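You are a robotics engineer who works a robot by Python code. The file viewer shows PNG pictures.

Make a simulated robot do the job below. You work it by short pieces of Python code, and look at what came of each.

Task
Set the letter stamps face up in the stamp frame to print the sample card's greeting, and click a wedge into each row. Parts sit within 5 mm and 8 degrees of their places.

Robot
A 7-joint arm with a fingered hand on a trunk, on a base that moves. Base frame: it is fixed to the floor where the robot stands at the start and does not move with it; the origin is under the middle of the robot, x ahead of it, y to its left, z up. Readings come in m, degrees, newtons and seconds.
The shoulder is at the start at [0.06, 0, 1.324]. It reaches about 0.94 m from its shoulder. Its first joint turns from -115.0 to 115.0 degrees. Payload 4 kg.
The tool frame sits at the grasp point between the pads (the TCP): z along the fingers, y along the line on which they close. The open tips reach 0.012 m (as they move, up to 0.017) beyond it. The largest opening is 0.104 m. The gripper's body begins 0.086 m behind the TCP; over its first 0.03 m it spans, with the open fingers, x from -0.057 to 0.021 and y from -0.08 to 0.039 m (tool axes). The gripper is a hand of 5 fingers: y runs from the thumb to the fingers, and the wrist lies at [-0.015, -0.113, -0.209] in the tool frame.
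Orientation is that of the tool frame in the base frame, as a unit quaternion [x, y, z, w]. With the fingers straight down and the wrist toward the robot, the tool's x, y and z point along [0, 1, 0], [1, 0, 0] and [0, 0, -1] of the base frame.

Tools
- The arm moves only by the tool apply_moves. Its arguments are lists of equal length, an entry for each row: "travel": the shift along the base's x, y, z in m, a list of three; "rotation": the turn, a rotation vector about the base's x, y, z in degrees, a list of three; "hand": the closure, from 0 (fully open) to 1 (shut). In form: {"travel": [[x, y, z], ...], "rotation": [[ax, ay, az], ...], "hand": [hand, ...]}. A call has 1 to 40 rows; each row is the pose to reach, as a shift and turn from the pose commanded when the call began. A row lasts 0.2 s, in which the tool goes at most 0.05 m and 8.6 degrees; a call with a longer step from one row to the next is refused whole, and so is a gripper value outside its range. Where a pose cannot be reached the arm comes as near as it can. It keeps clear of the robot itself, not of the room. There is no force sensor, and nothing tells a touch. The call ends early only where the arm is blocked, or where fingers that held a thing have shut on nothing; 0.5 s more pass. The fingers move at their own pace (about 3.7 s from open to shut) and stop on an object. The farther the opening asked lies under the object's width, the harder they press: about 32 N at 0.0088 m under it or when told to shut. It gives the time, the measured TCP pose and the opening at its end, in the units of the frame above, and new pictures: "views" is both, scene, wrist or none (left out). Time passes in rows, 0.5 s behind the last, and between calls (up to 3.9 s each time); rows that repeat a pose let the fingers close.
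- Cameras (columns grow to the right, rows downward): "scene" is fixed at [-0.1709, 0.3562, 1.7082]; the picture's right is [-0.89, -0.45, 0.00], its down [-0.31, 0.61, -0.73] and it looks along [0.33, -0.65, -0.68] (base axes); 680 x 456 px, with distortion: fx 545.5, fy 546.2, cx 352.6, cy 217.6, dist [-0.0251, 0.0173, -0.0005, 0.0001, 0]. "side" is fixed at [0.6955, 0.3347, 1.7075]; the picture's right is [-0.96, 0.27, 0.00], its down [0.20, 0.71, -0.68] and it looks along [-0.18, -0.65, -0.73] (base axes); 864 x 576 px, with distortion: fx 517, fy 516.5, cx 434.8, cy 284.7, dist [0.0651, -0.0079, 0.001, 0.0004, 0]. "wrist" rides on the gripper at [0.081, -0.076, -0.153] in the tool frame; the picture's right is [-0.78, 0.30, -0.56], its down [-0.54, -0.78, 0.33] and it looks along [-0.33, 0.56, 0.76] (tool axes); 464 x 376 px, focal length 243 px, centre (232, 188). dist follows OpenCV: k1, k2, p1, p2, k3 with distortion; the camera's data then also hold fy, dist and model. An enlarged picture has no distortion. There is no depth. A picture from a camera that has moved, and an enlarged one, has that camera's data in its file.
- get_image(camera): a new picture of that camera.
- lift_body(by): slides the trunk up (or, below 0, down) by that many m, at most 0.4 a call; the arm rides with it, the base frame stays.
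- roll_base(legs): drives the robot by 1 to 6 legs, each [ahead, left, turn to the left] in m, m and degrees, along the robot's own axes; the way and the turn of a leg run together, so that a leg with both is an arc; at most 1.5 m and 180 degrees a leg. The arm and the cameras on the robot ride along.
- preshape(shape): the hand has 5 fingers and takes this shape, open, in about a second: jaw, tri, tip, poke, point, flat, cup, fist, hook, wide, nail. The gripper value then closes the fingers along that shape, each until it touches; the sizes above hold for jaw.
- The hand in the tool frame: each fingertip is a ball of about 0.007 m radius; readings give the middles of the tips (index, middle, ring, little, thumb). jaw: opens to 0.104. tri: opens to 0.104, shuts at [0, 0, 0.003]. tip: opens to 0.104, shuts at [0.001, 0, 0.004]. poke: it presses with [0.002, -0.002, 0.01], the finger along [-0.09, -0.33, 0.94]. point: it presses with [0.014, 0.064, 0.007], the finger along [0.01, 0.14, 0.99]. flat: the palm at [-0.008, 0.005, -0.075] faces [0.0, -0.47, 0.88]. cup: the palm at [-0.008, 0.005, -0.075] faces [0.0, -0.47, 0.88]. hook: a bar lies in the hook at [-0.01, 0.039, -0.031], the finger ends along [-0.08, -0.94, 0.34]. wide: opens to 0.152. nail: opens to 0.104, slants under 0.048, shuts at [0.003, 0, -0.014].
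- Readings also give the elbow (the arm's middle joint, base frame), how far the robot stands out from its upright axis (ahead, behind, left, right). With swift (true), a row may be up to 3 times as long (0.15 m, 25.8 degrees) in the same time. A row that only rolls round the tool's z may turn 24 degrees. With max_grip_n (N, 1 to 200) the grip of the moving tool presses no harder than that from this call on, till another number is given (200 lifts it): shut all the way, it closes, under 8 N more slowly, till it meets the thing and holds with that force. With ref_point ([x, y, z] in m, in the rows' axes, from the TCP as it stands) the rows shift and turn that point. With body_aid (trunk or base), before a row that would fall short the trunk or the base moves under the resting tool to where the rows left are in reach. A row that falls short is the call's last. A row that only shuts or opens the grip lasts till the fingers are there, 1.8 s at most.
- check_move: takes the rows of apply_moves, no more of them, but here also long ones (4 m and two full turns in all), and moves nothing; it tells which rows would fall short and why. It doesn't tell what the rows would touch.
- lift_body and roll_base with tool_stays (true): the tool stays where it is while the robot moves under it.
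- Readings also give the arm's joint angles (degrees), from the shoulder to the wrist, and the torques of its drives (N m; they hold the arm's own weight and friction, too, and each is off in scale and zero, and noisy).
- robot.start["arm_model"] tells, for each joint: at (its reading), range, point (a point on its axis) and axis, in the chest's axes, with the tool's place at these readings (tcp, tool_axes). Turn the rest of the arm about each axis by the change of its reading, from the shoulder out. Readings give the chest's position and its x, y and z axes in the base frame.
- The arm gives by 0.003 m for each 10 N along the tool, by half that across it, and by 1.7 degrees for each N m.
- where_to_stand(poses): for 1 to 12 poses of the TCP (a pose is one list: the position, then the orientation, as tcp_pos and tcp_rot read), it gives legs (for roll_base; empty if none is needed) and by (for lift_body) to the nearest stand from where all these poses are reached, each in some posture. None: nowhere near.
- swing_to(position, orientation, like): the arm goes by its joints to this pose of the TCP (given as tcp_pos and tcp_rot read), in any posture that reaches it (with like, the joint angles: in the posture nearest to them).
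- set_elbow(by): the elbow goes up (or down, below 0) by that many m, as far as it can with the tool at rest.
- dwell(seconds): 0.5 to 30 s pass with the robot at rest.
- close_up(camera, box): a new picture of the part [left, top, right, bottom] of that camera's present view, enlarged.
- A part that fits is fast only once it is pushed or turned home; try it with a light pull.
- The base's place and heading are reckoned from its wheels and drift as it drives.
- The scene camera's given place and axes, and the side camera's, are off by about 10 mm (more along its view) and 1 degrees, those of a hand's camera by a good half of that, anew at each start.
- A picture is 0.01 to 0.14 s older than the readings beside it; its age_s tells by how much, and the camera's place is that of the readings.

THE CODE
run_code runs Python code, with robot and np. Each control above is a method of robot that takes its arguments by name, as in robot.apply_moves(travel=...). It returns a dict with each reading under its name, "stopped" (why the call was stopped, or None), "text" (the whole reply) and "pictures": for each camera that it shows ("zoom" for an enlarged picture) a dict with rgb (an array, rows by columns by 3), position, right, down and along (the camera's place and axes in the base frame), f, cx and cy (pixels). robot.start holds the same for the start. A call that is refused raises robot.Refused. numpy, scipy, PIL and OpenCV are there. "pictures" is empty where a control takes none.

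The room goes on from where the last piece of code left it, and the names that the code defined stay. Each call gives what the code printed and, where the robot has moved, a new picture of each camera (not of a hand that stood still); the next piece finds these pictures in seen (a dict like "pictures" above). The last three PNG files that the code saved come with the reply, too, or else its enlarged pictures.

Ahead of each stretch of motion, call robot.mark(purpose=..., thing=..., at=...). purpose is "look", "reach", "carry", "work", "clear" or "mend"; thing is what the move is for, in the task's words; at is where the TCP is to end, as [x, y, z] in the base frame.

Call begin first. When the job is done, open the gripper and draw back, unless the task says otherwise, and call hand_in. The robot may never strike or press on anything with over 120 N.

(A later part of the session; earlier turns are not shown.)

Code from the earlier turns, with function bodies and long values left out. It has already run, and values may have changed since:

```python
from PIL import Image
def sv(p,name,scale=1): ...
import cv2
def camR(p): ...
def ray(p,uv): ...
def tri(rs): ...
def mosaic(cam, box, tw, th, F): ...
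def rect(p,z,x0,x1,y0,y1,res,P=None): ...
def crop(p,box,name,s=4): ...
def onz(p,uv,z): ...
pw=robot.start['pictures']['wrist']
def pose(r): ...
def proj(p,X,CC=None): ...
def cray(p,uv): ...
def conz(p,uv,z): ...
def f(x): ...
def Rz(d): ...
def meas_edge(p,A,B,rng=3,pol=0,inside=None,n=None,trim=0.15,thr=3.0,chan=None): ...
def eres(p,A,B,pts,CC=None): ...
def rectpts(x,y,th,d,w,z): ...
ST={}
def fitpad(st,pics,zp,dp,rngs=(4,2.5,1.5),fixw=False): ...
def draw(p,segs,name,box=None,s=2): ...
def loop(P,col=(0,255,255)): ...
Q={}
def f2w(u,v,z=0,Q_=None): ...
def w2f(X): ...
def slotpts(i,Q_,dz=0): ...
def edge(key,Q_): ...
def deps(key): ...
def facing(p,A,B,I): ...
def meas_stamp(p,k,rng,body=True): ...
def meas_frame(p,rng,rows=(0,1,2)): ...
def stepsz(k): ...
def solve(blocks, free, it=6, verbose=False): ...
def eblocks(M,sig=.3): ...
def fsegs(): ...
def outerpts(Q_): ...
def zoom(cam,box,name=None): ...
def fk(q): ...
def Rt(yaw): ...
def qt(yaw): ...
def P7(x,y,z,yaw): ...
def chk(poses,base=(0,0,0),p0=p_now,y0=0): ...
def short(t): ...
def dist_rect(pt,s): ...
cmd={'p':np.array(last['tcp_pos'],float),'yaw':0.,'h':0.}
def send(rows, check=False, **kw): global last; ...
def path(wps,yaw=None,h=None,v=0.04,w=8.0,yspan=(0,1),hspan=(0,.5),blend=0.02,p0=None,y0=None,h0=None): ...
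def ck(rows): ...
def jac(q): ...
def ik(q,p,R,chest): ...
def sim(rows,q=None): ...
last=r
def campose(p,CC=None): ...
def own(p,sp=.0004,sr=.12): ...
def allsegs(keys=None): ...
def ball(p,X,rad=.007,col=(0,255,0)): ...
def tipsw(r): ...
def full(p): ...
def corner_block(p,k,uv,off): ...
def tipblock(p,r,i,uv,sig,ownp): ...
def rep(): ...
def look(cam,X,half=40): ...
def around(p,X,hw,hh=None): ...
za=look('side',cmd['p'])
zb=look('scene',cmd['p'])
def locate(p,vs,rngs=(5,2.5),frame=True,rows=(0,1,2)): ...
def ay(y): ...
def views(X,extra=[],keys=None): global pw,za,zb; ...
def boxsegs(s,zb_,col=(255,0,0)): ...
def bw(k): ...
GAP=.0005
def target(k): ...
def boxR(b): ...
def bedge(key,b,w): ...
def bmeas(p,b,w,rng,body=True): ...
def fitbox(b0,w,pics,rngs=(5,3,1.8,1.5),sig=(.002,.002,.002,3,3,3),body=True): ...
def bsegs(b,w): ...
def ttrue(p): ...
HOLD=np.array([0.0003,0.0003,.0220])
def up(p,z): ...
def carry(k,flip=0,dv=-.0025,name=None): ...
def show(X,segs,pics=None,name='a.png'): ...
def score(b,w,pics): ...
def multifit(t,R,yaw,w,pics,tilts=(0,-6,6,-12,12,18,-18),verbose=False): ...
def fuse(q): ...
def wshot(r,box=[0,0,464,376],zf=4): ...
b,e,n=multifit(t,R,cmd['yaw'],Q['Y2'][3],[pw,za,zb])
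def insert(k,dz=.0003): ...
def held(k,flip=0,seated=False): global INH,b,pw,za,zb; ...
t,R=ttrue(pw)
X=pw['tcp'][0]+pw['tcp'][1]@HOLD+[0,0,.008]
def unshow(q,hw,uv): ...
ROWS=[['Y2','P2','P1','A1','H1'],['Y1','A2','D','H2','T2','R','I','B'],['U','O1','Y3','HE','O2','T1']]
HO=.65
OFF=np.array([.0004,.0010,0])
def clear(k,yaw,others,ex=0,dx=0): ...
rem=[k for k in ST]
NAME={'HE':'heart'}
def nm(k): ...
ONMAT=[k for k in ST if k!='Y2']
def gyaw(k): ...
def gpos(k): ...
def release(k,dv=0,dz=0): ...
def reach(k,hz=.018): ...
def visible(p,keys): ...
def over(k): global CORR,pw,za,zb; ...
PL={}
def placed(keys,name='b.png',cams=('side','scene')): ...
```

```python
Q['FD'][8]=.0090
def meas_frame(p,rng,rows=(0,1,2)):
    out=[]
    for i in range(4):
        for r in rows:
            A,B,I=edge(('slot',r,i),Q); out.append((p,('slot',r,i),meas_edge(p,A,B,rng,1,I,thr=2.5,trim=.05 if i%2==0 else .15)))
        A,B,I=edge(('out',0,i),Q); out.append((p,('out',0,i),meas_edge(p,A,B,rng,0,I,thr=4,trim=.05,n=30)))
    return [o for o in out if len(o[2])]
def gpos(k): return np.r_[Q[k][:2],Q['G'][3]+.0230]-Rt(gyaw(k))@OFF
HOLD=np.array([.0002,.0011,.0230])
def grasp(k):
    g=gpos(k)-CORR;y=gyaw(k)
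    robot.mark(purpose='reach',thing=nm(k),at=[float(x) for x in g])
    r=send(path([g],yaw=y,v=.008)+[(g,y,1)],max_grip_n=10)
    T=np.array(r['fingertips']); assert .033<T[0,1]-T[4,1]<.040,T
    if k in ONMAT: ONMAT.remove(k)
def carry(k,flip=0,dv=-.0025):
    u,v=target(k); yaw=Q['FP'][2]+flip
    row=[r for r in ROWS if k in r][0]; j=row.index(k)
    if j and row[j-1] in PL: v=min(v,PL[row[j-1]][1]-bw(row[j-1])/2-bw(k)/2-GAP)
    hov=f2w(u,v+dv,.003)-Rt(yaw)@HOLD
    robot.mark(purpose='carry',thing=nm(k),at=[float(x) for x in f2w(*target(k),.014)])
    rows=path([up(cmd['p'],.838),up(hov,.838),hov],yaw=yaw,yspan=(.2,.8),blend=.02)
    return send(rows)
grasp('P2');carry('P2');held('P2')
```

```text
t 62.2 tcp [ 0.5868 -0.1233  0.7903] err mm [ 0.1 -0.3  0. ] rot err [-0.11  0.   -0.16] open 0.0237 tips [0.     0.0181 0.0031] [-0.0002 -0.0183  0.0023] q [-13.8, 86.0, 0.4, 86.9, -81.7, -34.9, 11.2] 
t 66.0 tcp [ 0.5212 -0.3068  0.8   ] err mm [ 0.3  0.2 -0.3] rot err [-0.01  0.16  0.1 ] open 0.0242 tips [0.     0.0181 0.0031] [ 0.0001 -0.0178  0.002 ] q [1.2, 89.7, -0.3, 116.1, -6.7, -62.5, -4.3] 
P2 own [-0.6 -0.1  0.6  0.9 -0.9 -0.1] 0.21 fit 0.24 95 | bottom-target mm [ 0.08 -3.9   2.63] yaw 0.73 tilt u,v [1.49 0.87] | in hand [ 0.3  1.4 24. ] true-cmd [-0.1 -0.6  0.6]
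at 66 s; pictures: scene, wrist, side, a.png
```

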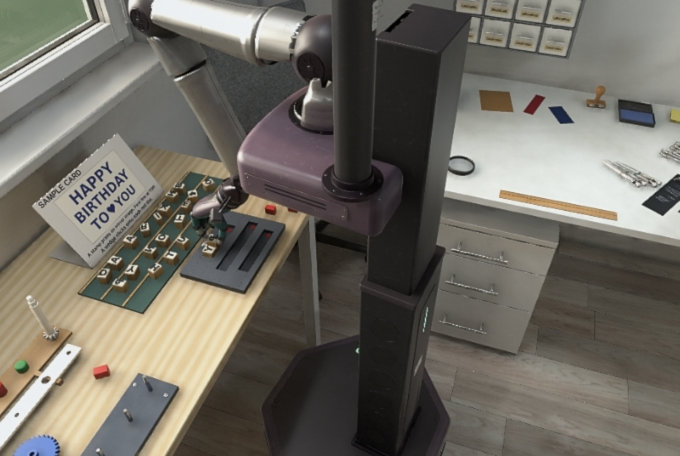

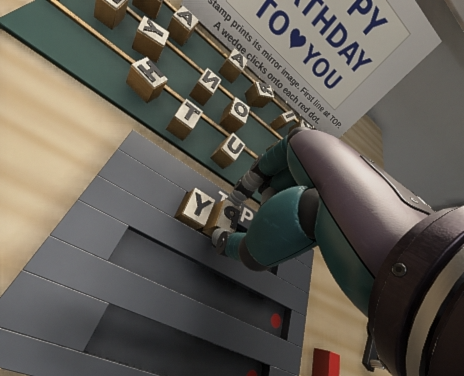

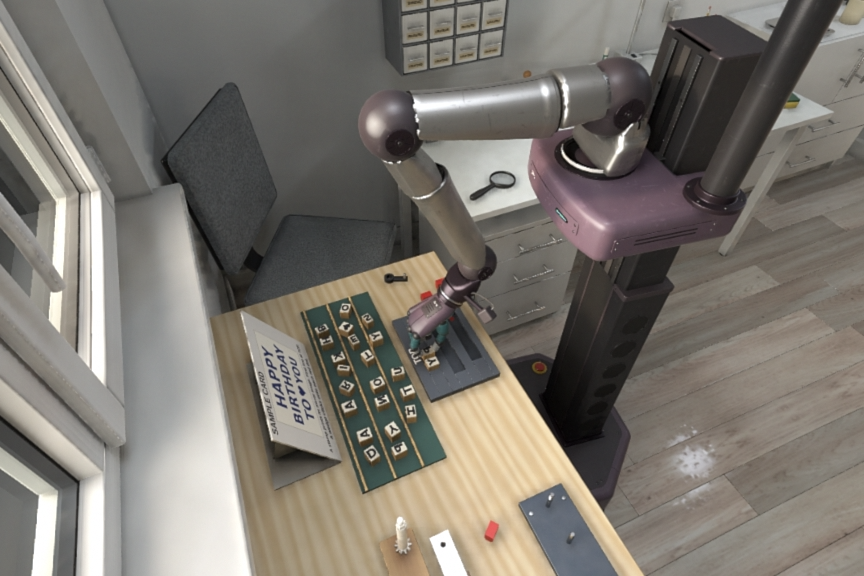

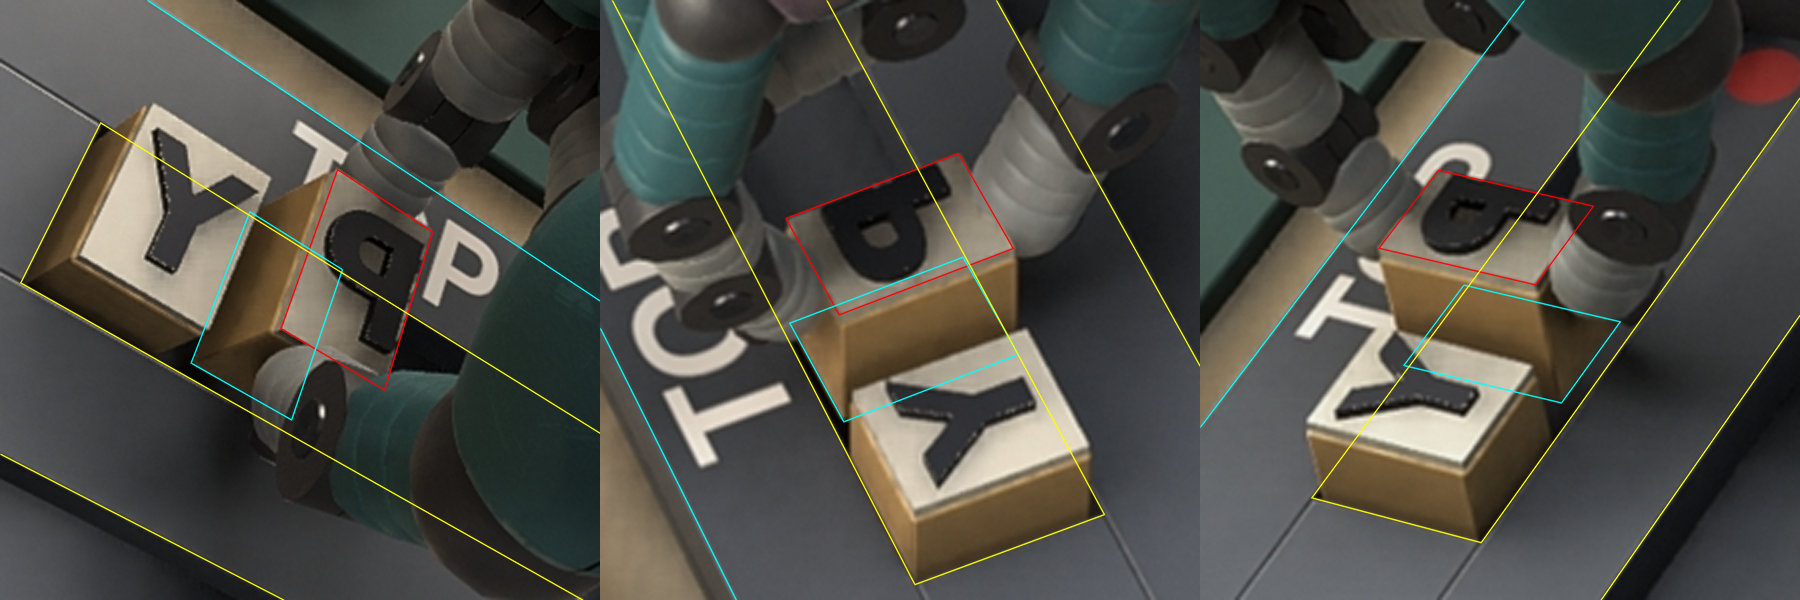

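```python
def gpos(k): return np.r_[Q[k][:2],Q['G'][3]+.0223]-Rt(gyaw(k))@OFF
def insert(k,dz=.0005,extra=.0007):
    u,v=target(k); l=w2f(b[:3]); Rf=Rz(Q['FP'][2]); tl=np.radians((Rf.T@np.r_[b[4:],0])[:2])
    du=u-l[0]-tl[1]*.004-.0001; dv=v-l[1]-max(0,-tl[0]*.02)+extra; dy=Q['FP'][2]-b[3]
    dy=(dy+180)%360-180
    assert abs(du)<.004 and abs(dv)<.007 and abs(dy)<6 and np.abs(tl).max()<.09,(du,dv,dy,tl)
    p0=cmd['p'];y=cmd['yaw']+dy;zf=-l[2]-Q['FD'][8]+dz
    st=[(du,min(dv,0),min(0,-l[2]+.002)),(du,min(dv,0),-l[2]-.0005),(du,dv*.3,-l[2]-.004),(du,dv*.8,zf+.0015),(du,dv,zf)]
    if abs(du)>.0007 or abs(dy)>1.5: st.insert(1,(du,min(dv,0),min(0,-l[2]+.0012)))
    return send([(p0+Rf@np.array(d),y,cmd['h']) for d in st])
insert('P2');held('P2',seated=True)
```

```text
t 67.4 tcp [ 0.5207 -0.3031  0.7889] err mm [ 0.7 -0.6 -0.2] rot err [-0.1   0.24  0.1 ] open 0.0242 tips [0.     0.0181 0.0031] [ 0.0001 -0.0178  0.002 ] q [0.6, 91.4, 0.5, 114.5, -4.9, -62.5, -4.5] 
P2 own [-0.2 -0.4  0.9  0.7  0.6 -0.6] 0.27 fit 0.19 72 | bottom-target mm [-0.33  0.86 -7.49] yaw 0.02 tilt u,v [1.98 1.19] | in hand [ 0.8  1.  23.4] true-cmd [ 0.2 -0.9  1. ]
at 67 s; pictures: scene, wrist, side, a.png
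```

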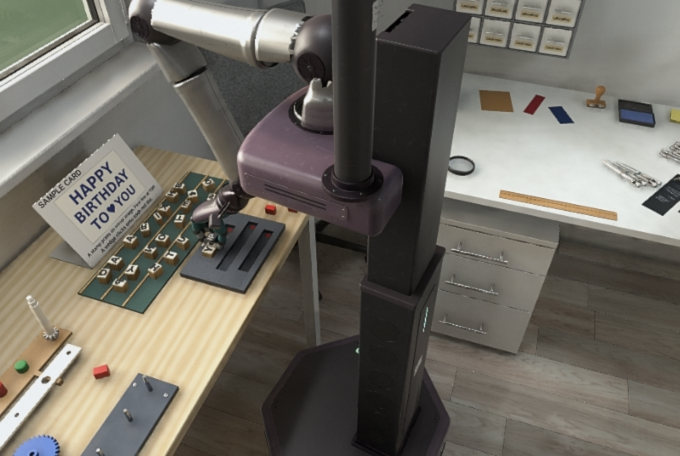

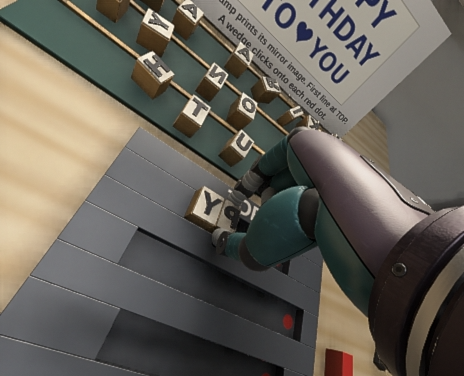

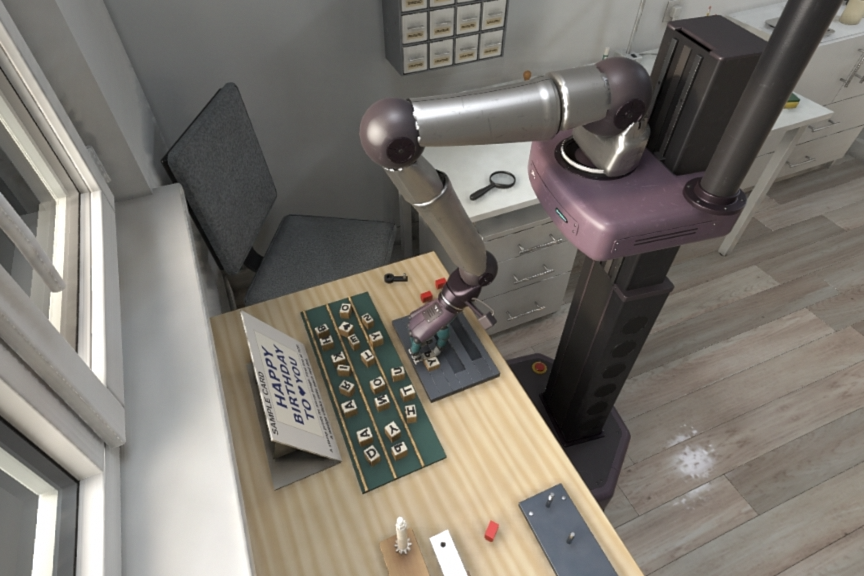

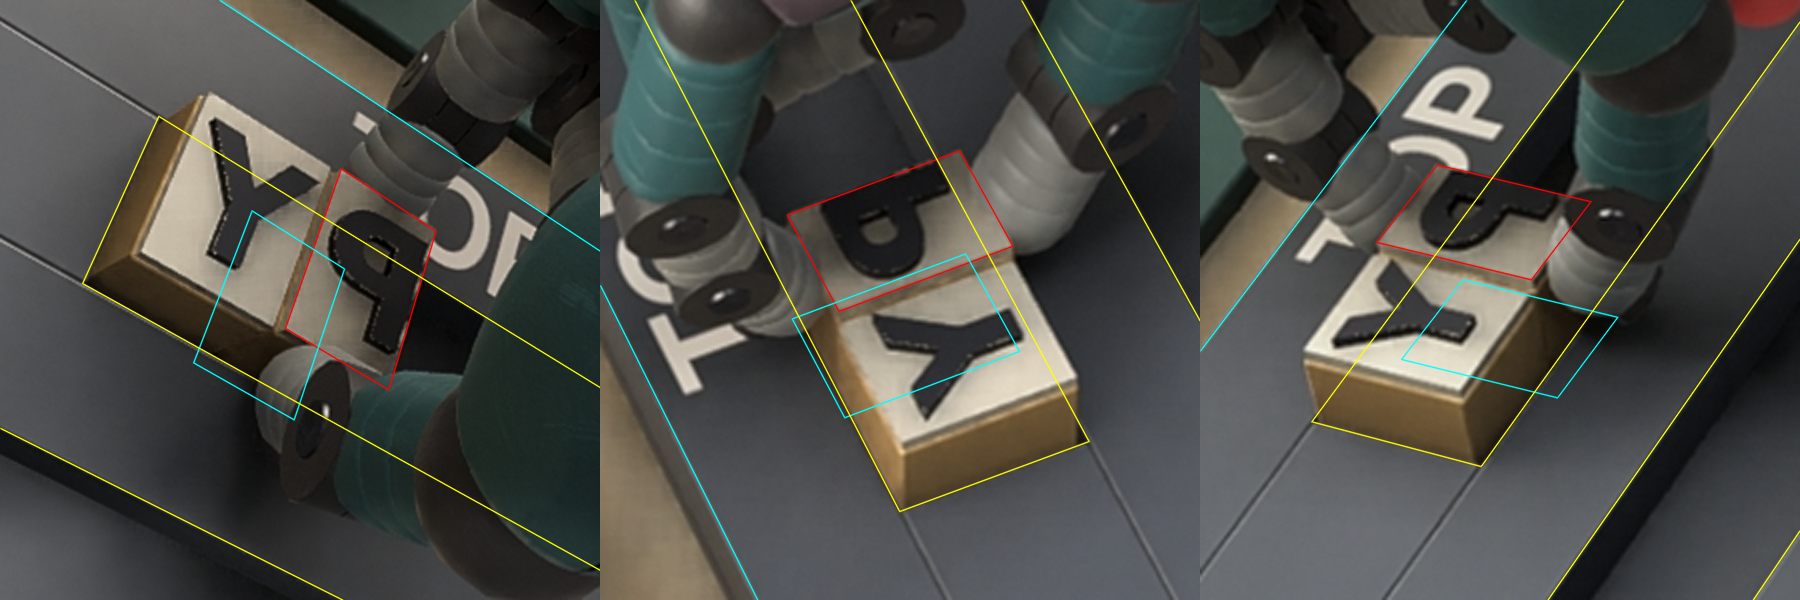

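```python
release('P2',dz=-.0008);reach('P1');over('P1');placed(['Y2','P2'])
```

```text
t 69.0 tcp [ 0.5197 -0.3038  0.7882] err mm [-0.3 -1.3 -0.1] rot err [-0.1   0.24  0.1 ] open 0.0389 tips [-0.0005  0.0252  0.0036] [-0.0002 -0.0257  0.0024] q [0.6, 91.7, 0.5, 114.2, -4.9, -62.5, -4.5] 
t 71.6 tcp [ 0.6312 -0.111   0.806 ] err mm [ 0.3  0.8 -0.4] rot err [-0.23 -0.11 -0.1 ] open 0.0389 tips [-0.0005  0.0252  0.0036] [-0.0002 -0.0257  0.0024] q [-21.2, 83.9, 9.8, 95.0, 22.6, -38.8, -15.9] 
P1 sees ['H2', 'T2'] e 0.33 own [-0.6 -1.8 -0.7 -1.5 -0.5 -3.3] true-cmd [ 0.2 -0.5 -1.1]
  Y2 off mm [ 0.5  0.2 -0.1] yaw 0.2 tilt [0.5 0. ] 0.03 32
  P2 off mm [0.3 0.6 0. ] yaw 0.3 tilt [ 0.9 -0.1] 0.04 24
at 72 s; pictures: scene, wrist, side, a.png, b.png
```

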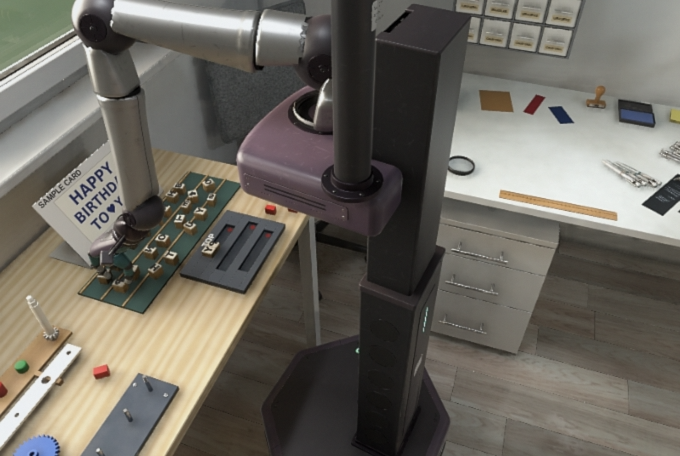

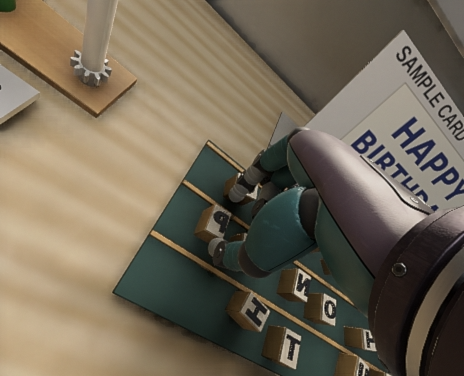

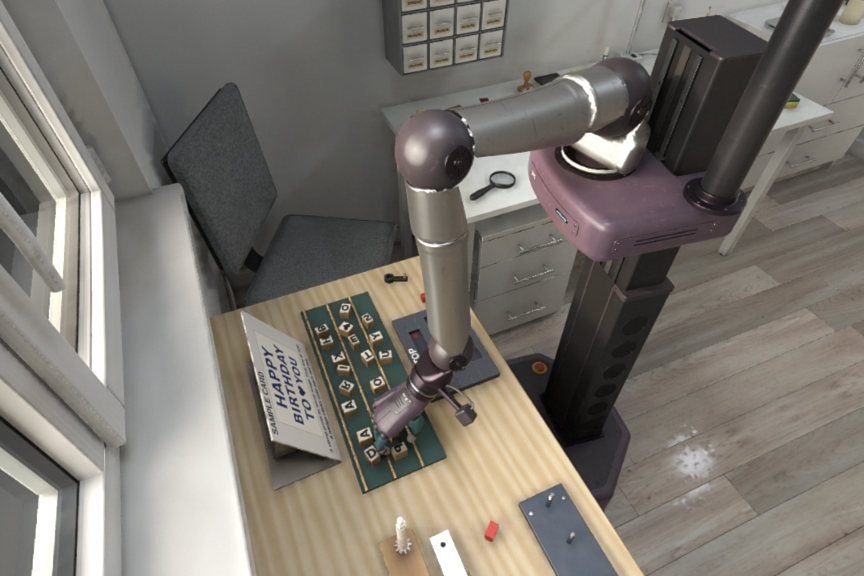

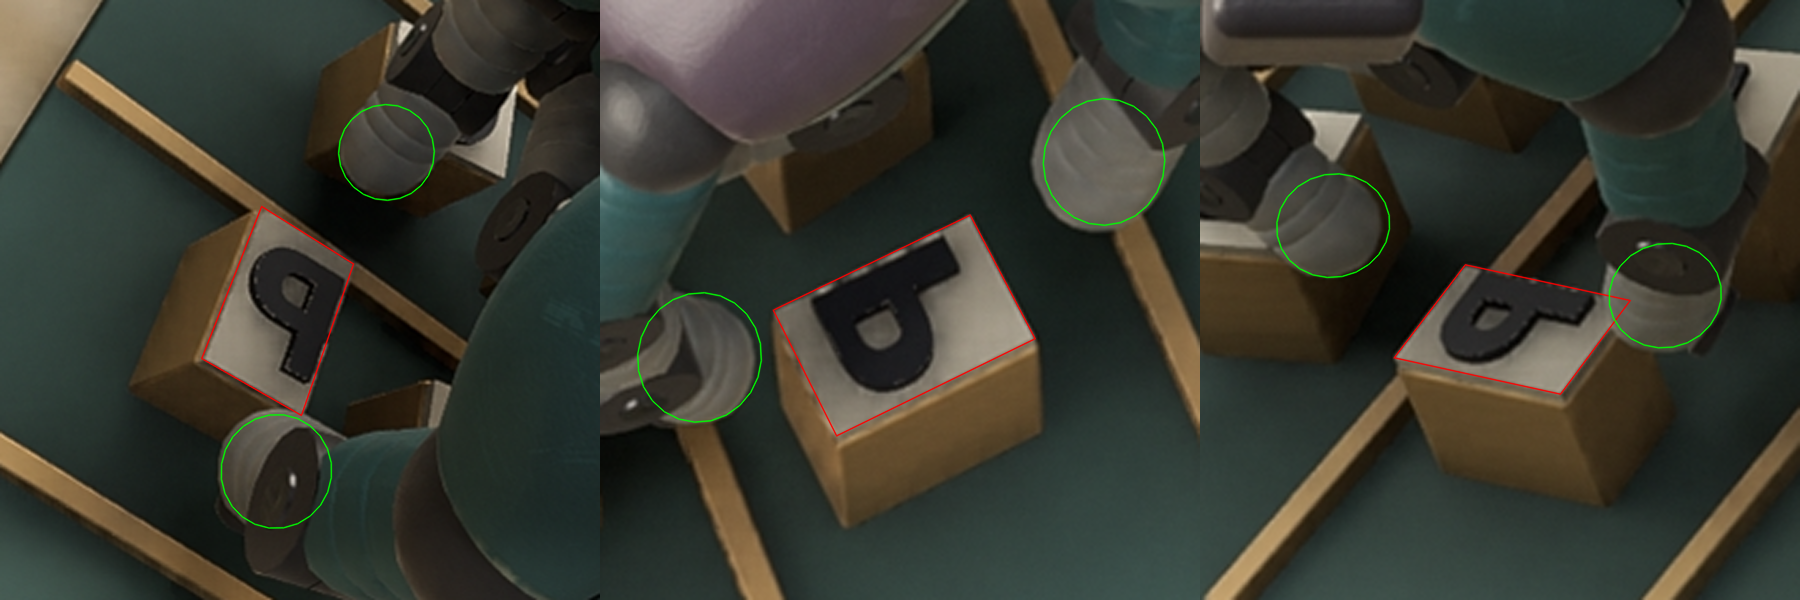

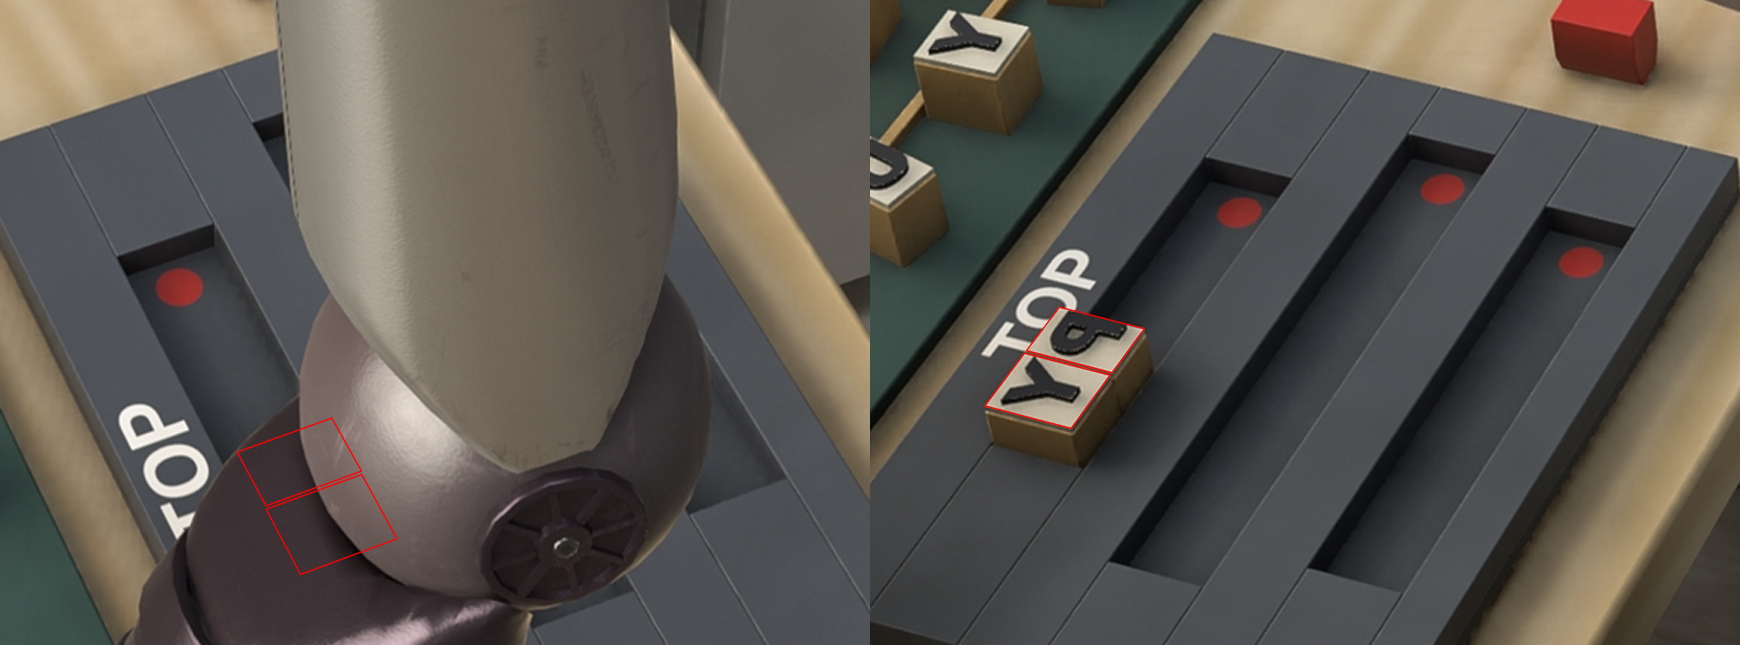

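```python
HO=.71
r=send([(cmd['p']-[0,0,.002],cmd['yaw'],.685),(cmd['p']-[0,0,.004],cmd['yaw'],.685)])
```

```text
t 72.7 tcp [ 0.631  -0.112   0.8023] err mm [ 0.1 -0.2 -0.1] rot err [-0.23 -0.11 -0.1 ] open 0.031 tips [-0.0001  0.0232  0.0039] [ 0.0003 -0.0244  0.0033] q [-21.1, 84.4, 9.7, 94.5, 22.4, -38.9, -15.8]
at 73 s; pictures: scene, wrist, side
```

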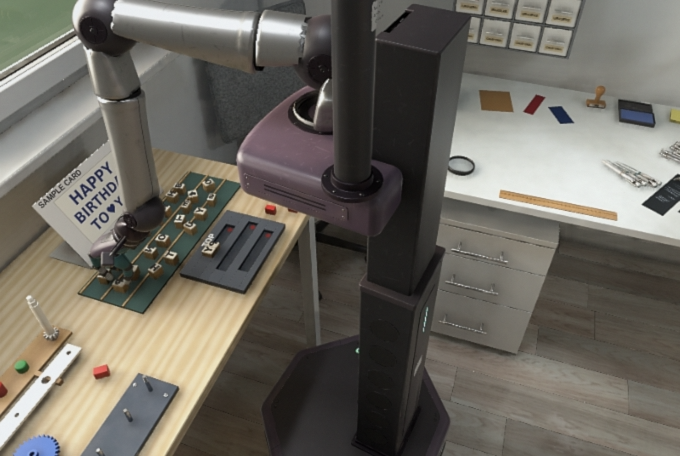

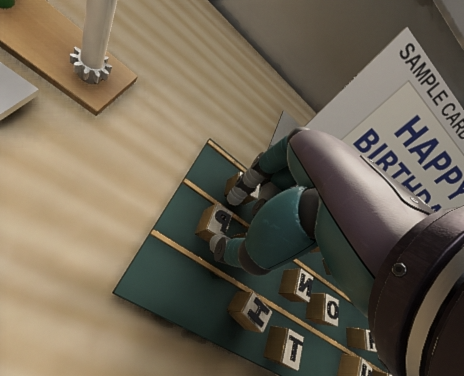

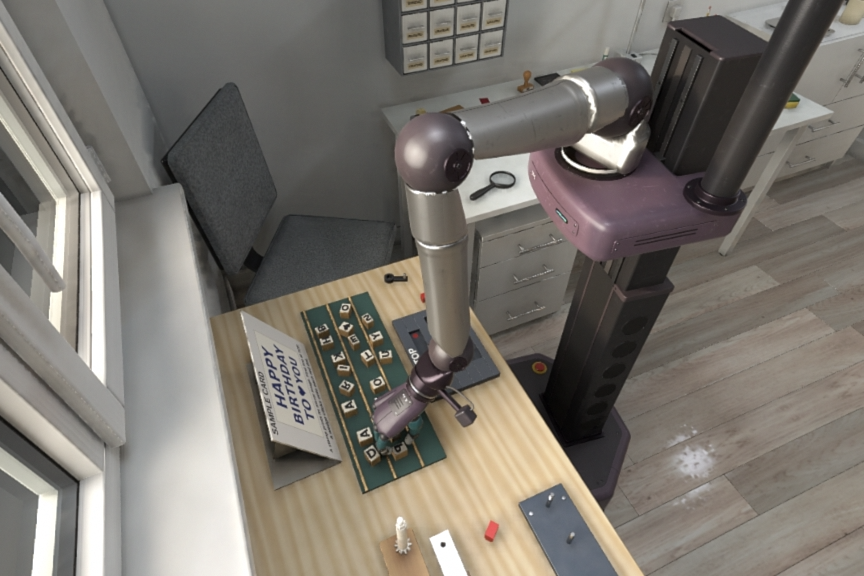

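```python
grasp('P1');carry('P1');held('P1')
```

```text
t 74.8 tcp [ 0.6302 -0.1115  0.7902] err mm [-0.4 -0.2  0.8] rot err [-0.23 -0.11 -0.1 ] open 0.0216 tips [0.0002 0.0176 0.005 ] [-0.0001 -0.0189  0.0026] q [-21.3, 86.6, 9.7, 92.6, 22.0, -39.1, -15.7] 
t 77.6 tcp [ 0.5247 -0.3247  0.8004] err mm [ 1.3 -0.5  0.1] rot err [ 0.25 -0.06 -0.14] open 0.0217 tips [0.0002 0.0176 0.005 ] [-0.0001 -0.0189  0.0026] q [4.2, 89.4, -1.7, 115.8, -10.1, -62.2, -3.9] 
P1 own [-1.4 -0.7  0.5  1.  -0.6  0. ] 0.18 fit 0.18 116 | bottom-target mm [-0.42 -3.23  4.11] yaw 0.26 tilt u,v [ 0.82 -0.71] | in hand [ 0.7  0.4 23. ] true-cmd [ 0.5 -1.3  1.1]
at 78 s; pictures: scene, wrist, side, a.png
```

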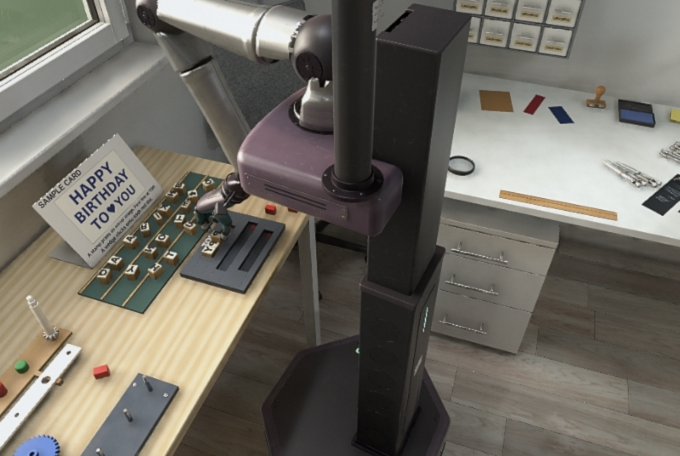

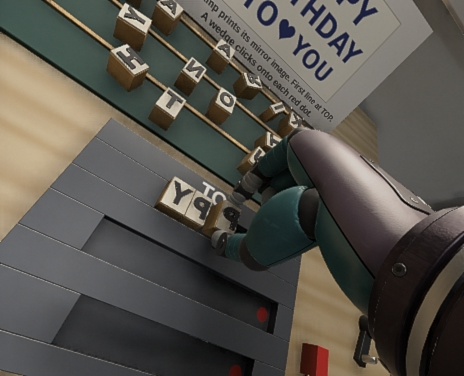

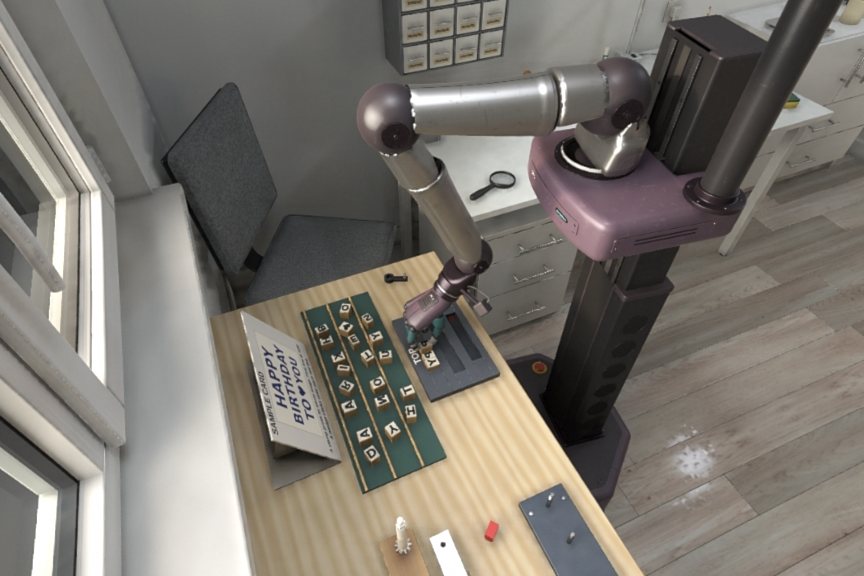

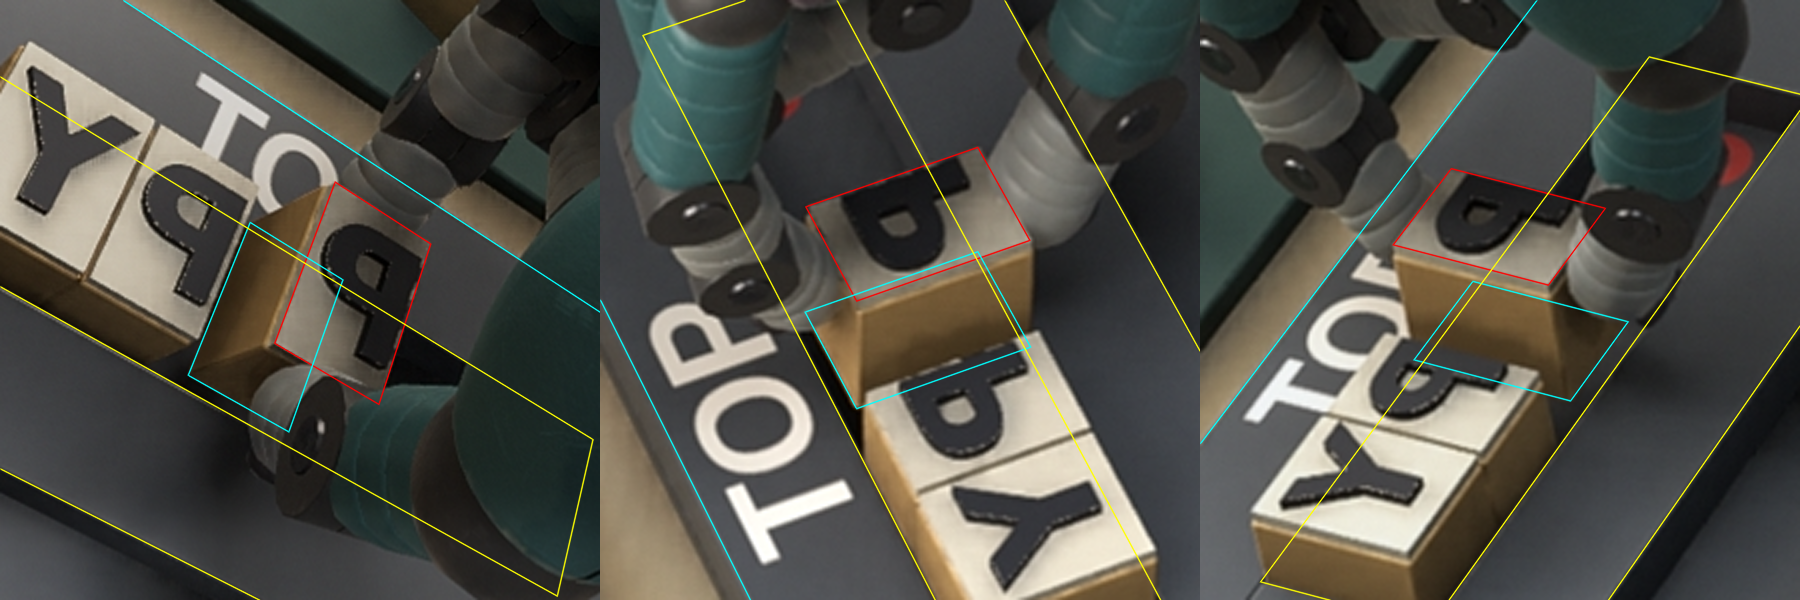

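```python
HO=.69
DONE=['Y2','P2']
def setdown(k,flip=0,extra=.0004):
    insert(k,dz=.0002,extra=extra);held(k,flip,seated=True)
    import shutil;shutil.copy('a.png','c.png')
    l=w2f(b[:3]); assert l[2]<-.0068 and np.abs(b[4:]).max()<4,'not seated'
    release(k,dz=-(l[2]+.0084) if l[2]>-.0076 else 0); DONE.append(k)
def rowof(k): return [a for r in ROWS if k in r for a in r if a in DONE]
setdown('P1');reach('A1');over('A1');placed(rowof('P1'))
```

```text
t 78.9 tcp [ 0.5237 -0.3209  0.7894] err mm [ 0.5 -0.3  2. ] rot err [ 0.17 -0.15  0.11] open 0.0217 tips [0.0002 0.0176 0.005 ] [-0.0001 -0.0189  0.0026] q [3.7, 91.5, -1.2, 113.8, -9.3, -62.3, -4.2] 
P1 own [-0.1 -0.1 -0.6  1.9 -0.6  1. ] 0.2 fit 0.14 76 | bottom-target mm [ 0.01  0.6  -8.45] yaw 0.33 tilt u,v [ 0.04 -1.03] | in hand [ 0.4  0.6 23. ] true-cmd [ 0.2 -0.8  1.5]
t 80.5 tcp [ 0.5243 -0.3218  0.7886] err mm [ 1.1 -1.2  1.2] rot err [ 0.25 -0.06  0.11] open 0.0323 tips [0.     0.0232 0.004 ] [-0.0011 -0.0254  0.0027] q [3.7, 91.6, -1.2, 113.7, -9.3, -62.3, -4.1] 
t 83.2 tcp [ 0.6898 -0.156   0.8068] err mm [0.9 1.8 0.4] rot err [0.08 0.09 0.04] open 0.0323 tips [0.     0.0232 0.004 ] [-0.0011 -0.0254  0.0027] q [-16.8, 83.6, 5.3, 89.2, 18.9, -31.2, -11.9] 
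A1 sees ['D', 'Y1', 'N', 'O1'] e 0.37 own [-0.8 -0.7  0.2 -1.7  0.1 -2.1] true-cmd [0.1 0.6 0.2]
  Y2 off mm [0.4 0.4 0. ] yaw 0.1 tilt [0.6 0.1] 0.16 63
  P2 off mm [0.3 1.  0. ] yaw 0.3 tilt [1.2 0.1] 0.15 42
  P1 off mm [-0.2  0.7 -0. ] yaw 0.4 tilt [-0.1 -0. ] 0.06 26
at 83 s; pictures: scene, wrist, side, c.png, a.png, b.png
```

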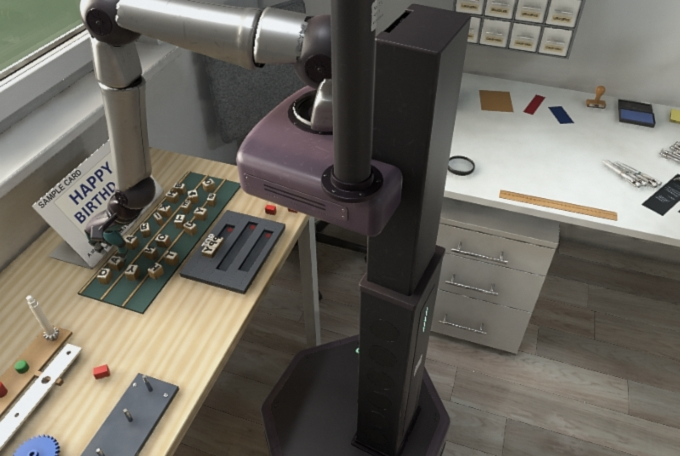

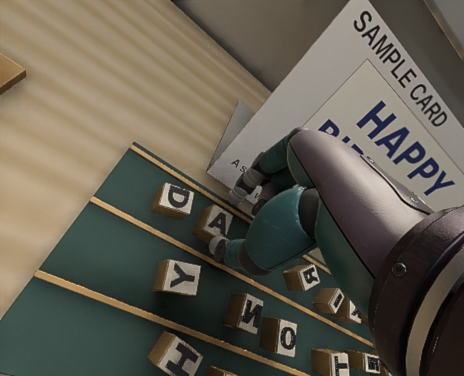

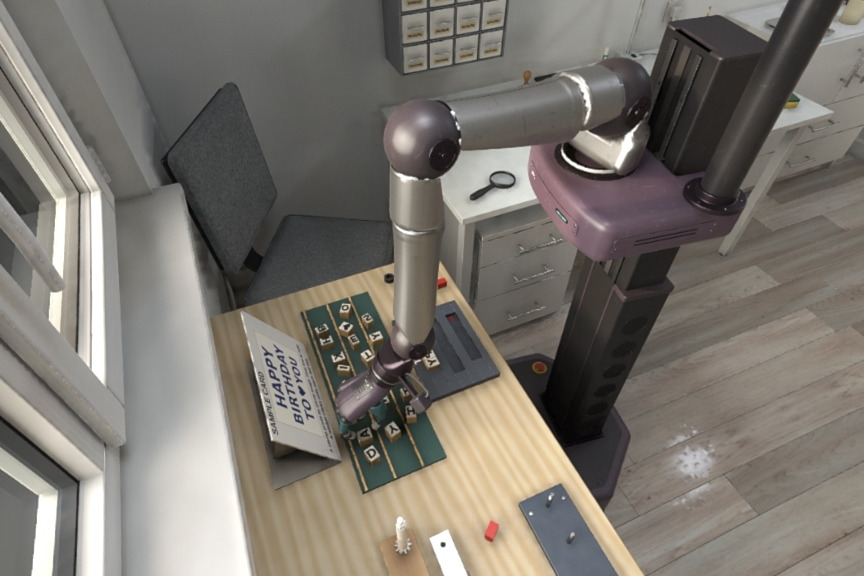

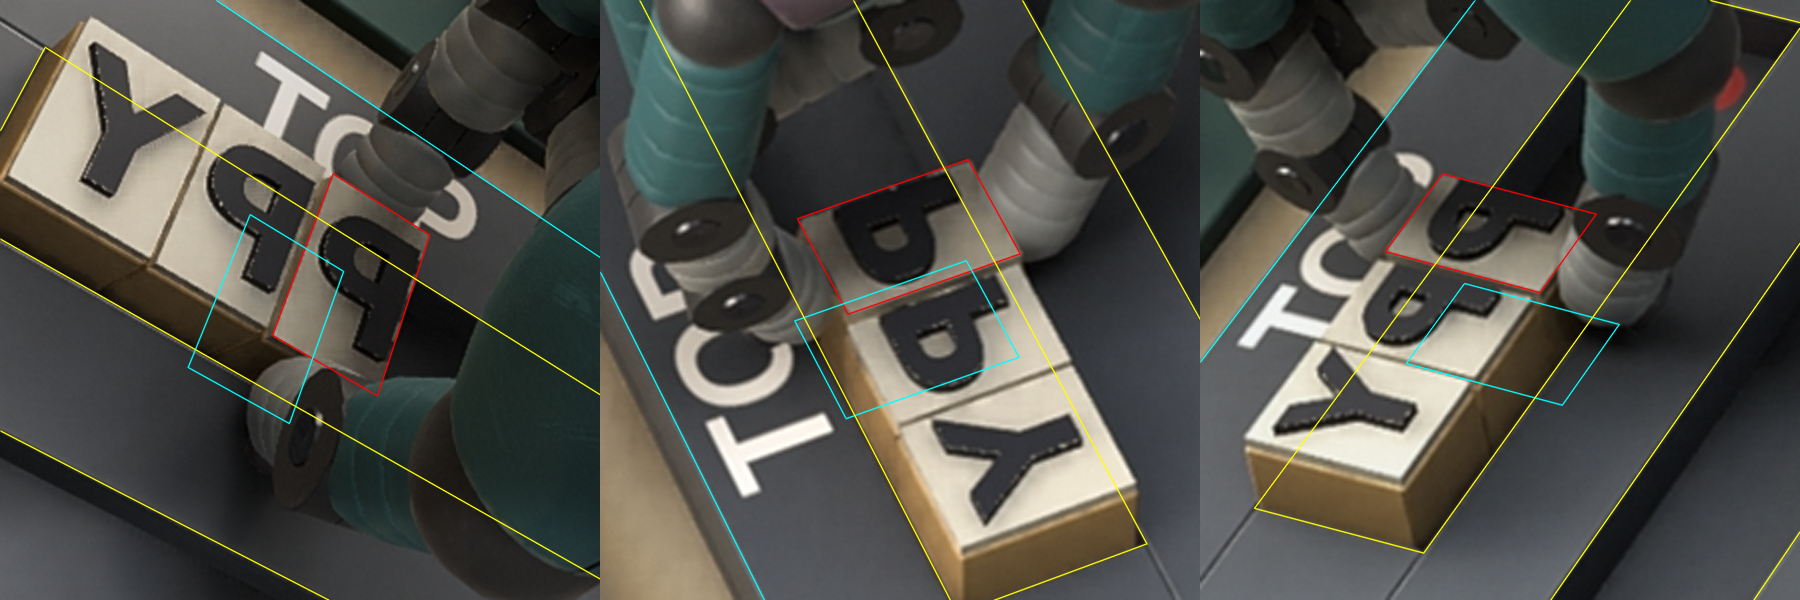

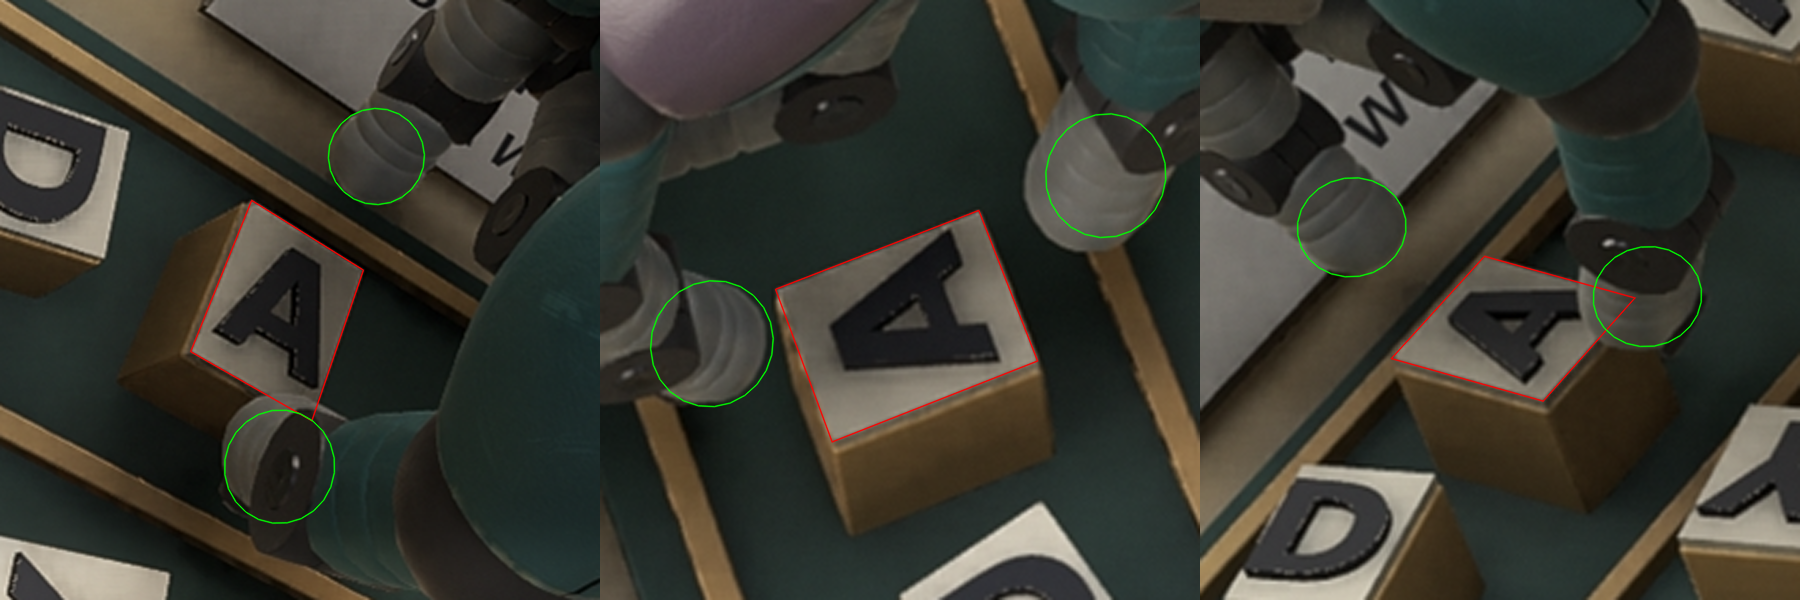

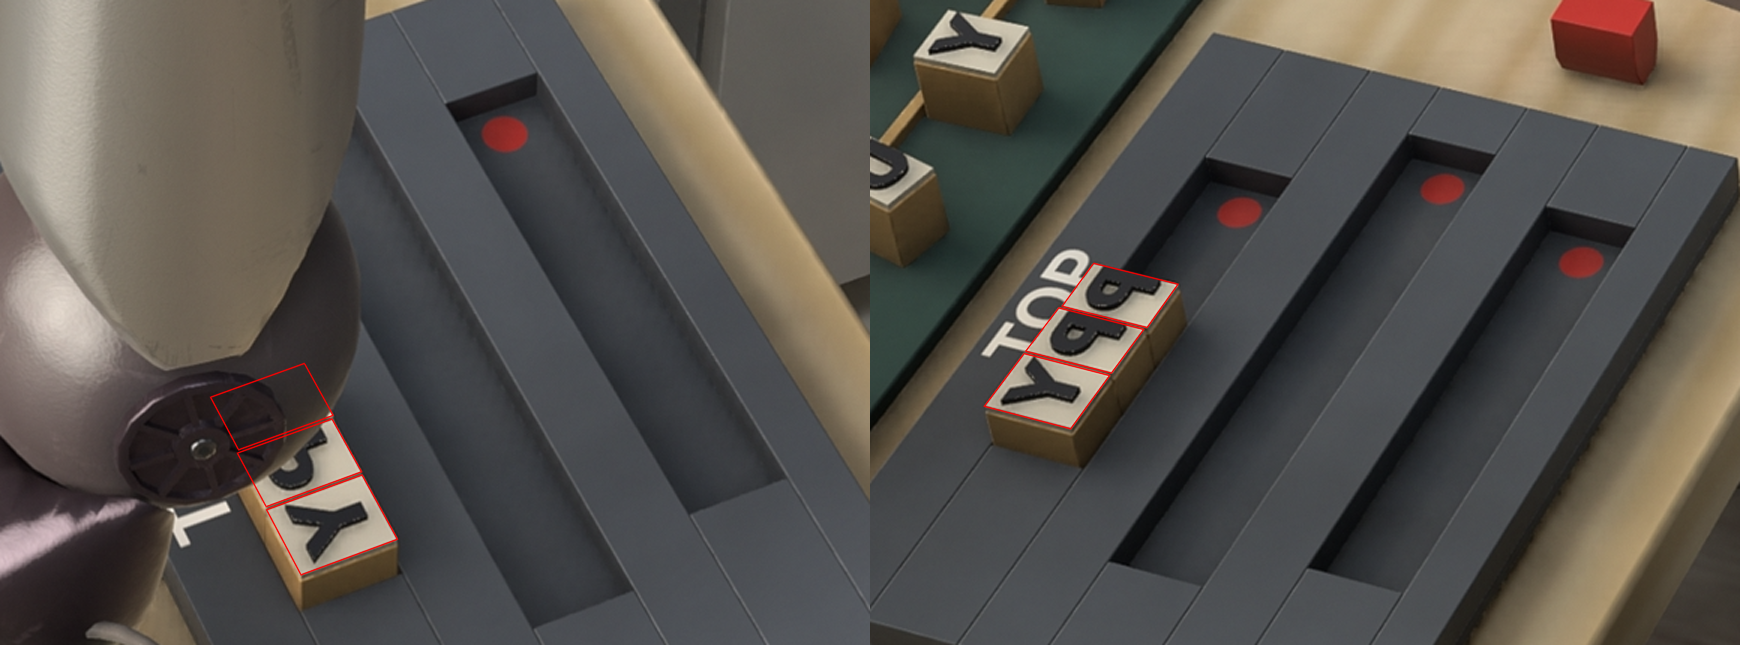

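```python
grasp('A1');carry('A1');held('A1')
```

```text
t 85.7 tcp [ 0.6886 -0.1586  0.7879] err mm [-0.2 -0.2 -0.3] rot err [0.08 0.09 0.04] open 0.0231 tips [0.0005 0.017  0.0046] [ 0.0001 -0.019   0.0018] q [-16.6, 86.6, 5.3, 86.7, 18.2, -31.7, -11.6] 
t 88.6 tcp [ 0.5259 -0.3441  0.8003] err mm [-0.3  0.   0. ] rot err [0.16 0.01 0.02] open 0.0231 tips [0.0005 0.017  0.0046] [ 0.0001 -0.019   0.0018] q [8.4, 89.1, -2.2, 115.0, -13.5, -60.9, -5.3] 
A1 own [-0.2 -0.3 -0.2 -0.2 -1.1 -1.2] 0.23 fit 0.25 146 | bottom-target mm [-0.66 -1.28  4.06] yaw -0.05 tilt u,v [0.42 0.5 ] | in hand [ 1.8  0.2 21.9] true-cmd [ 0.2 -0.4 -0.1]
at 89 s; pictures: scene, wrist, side, a.png
```

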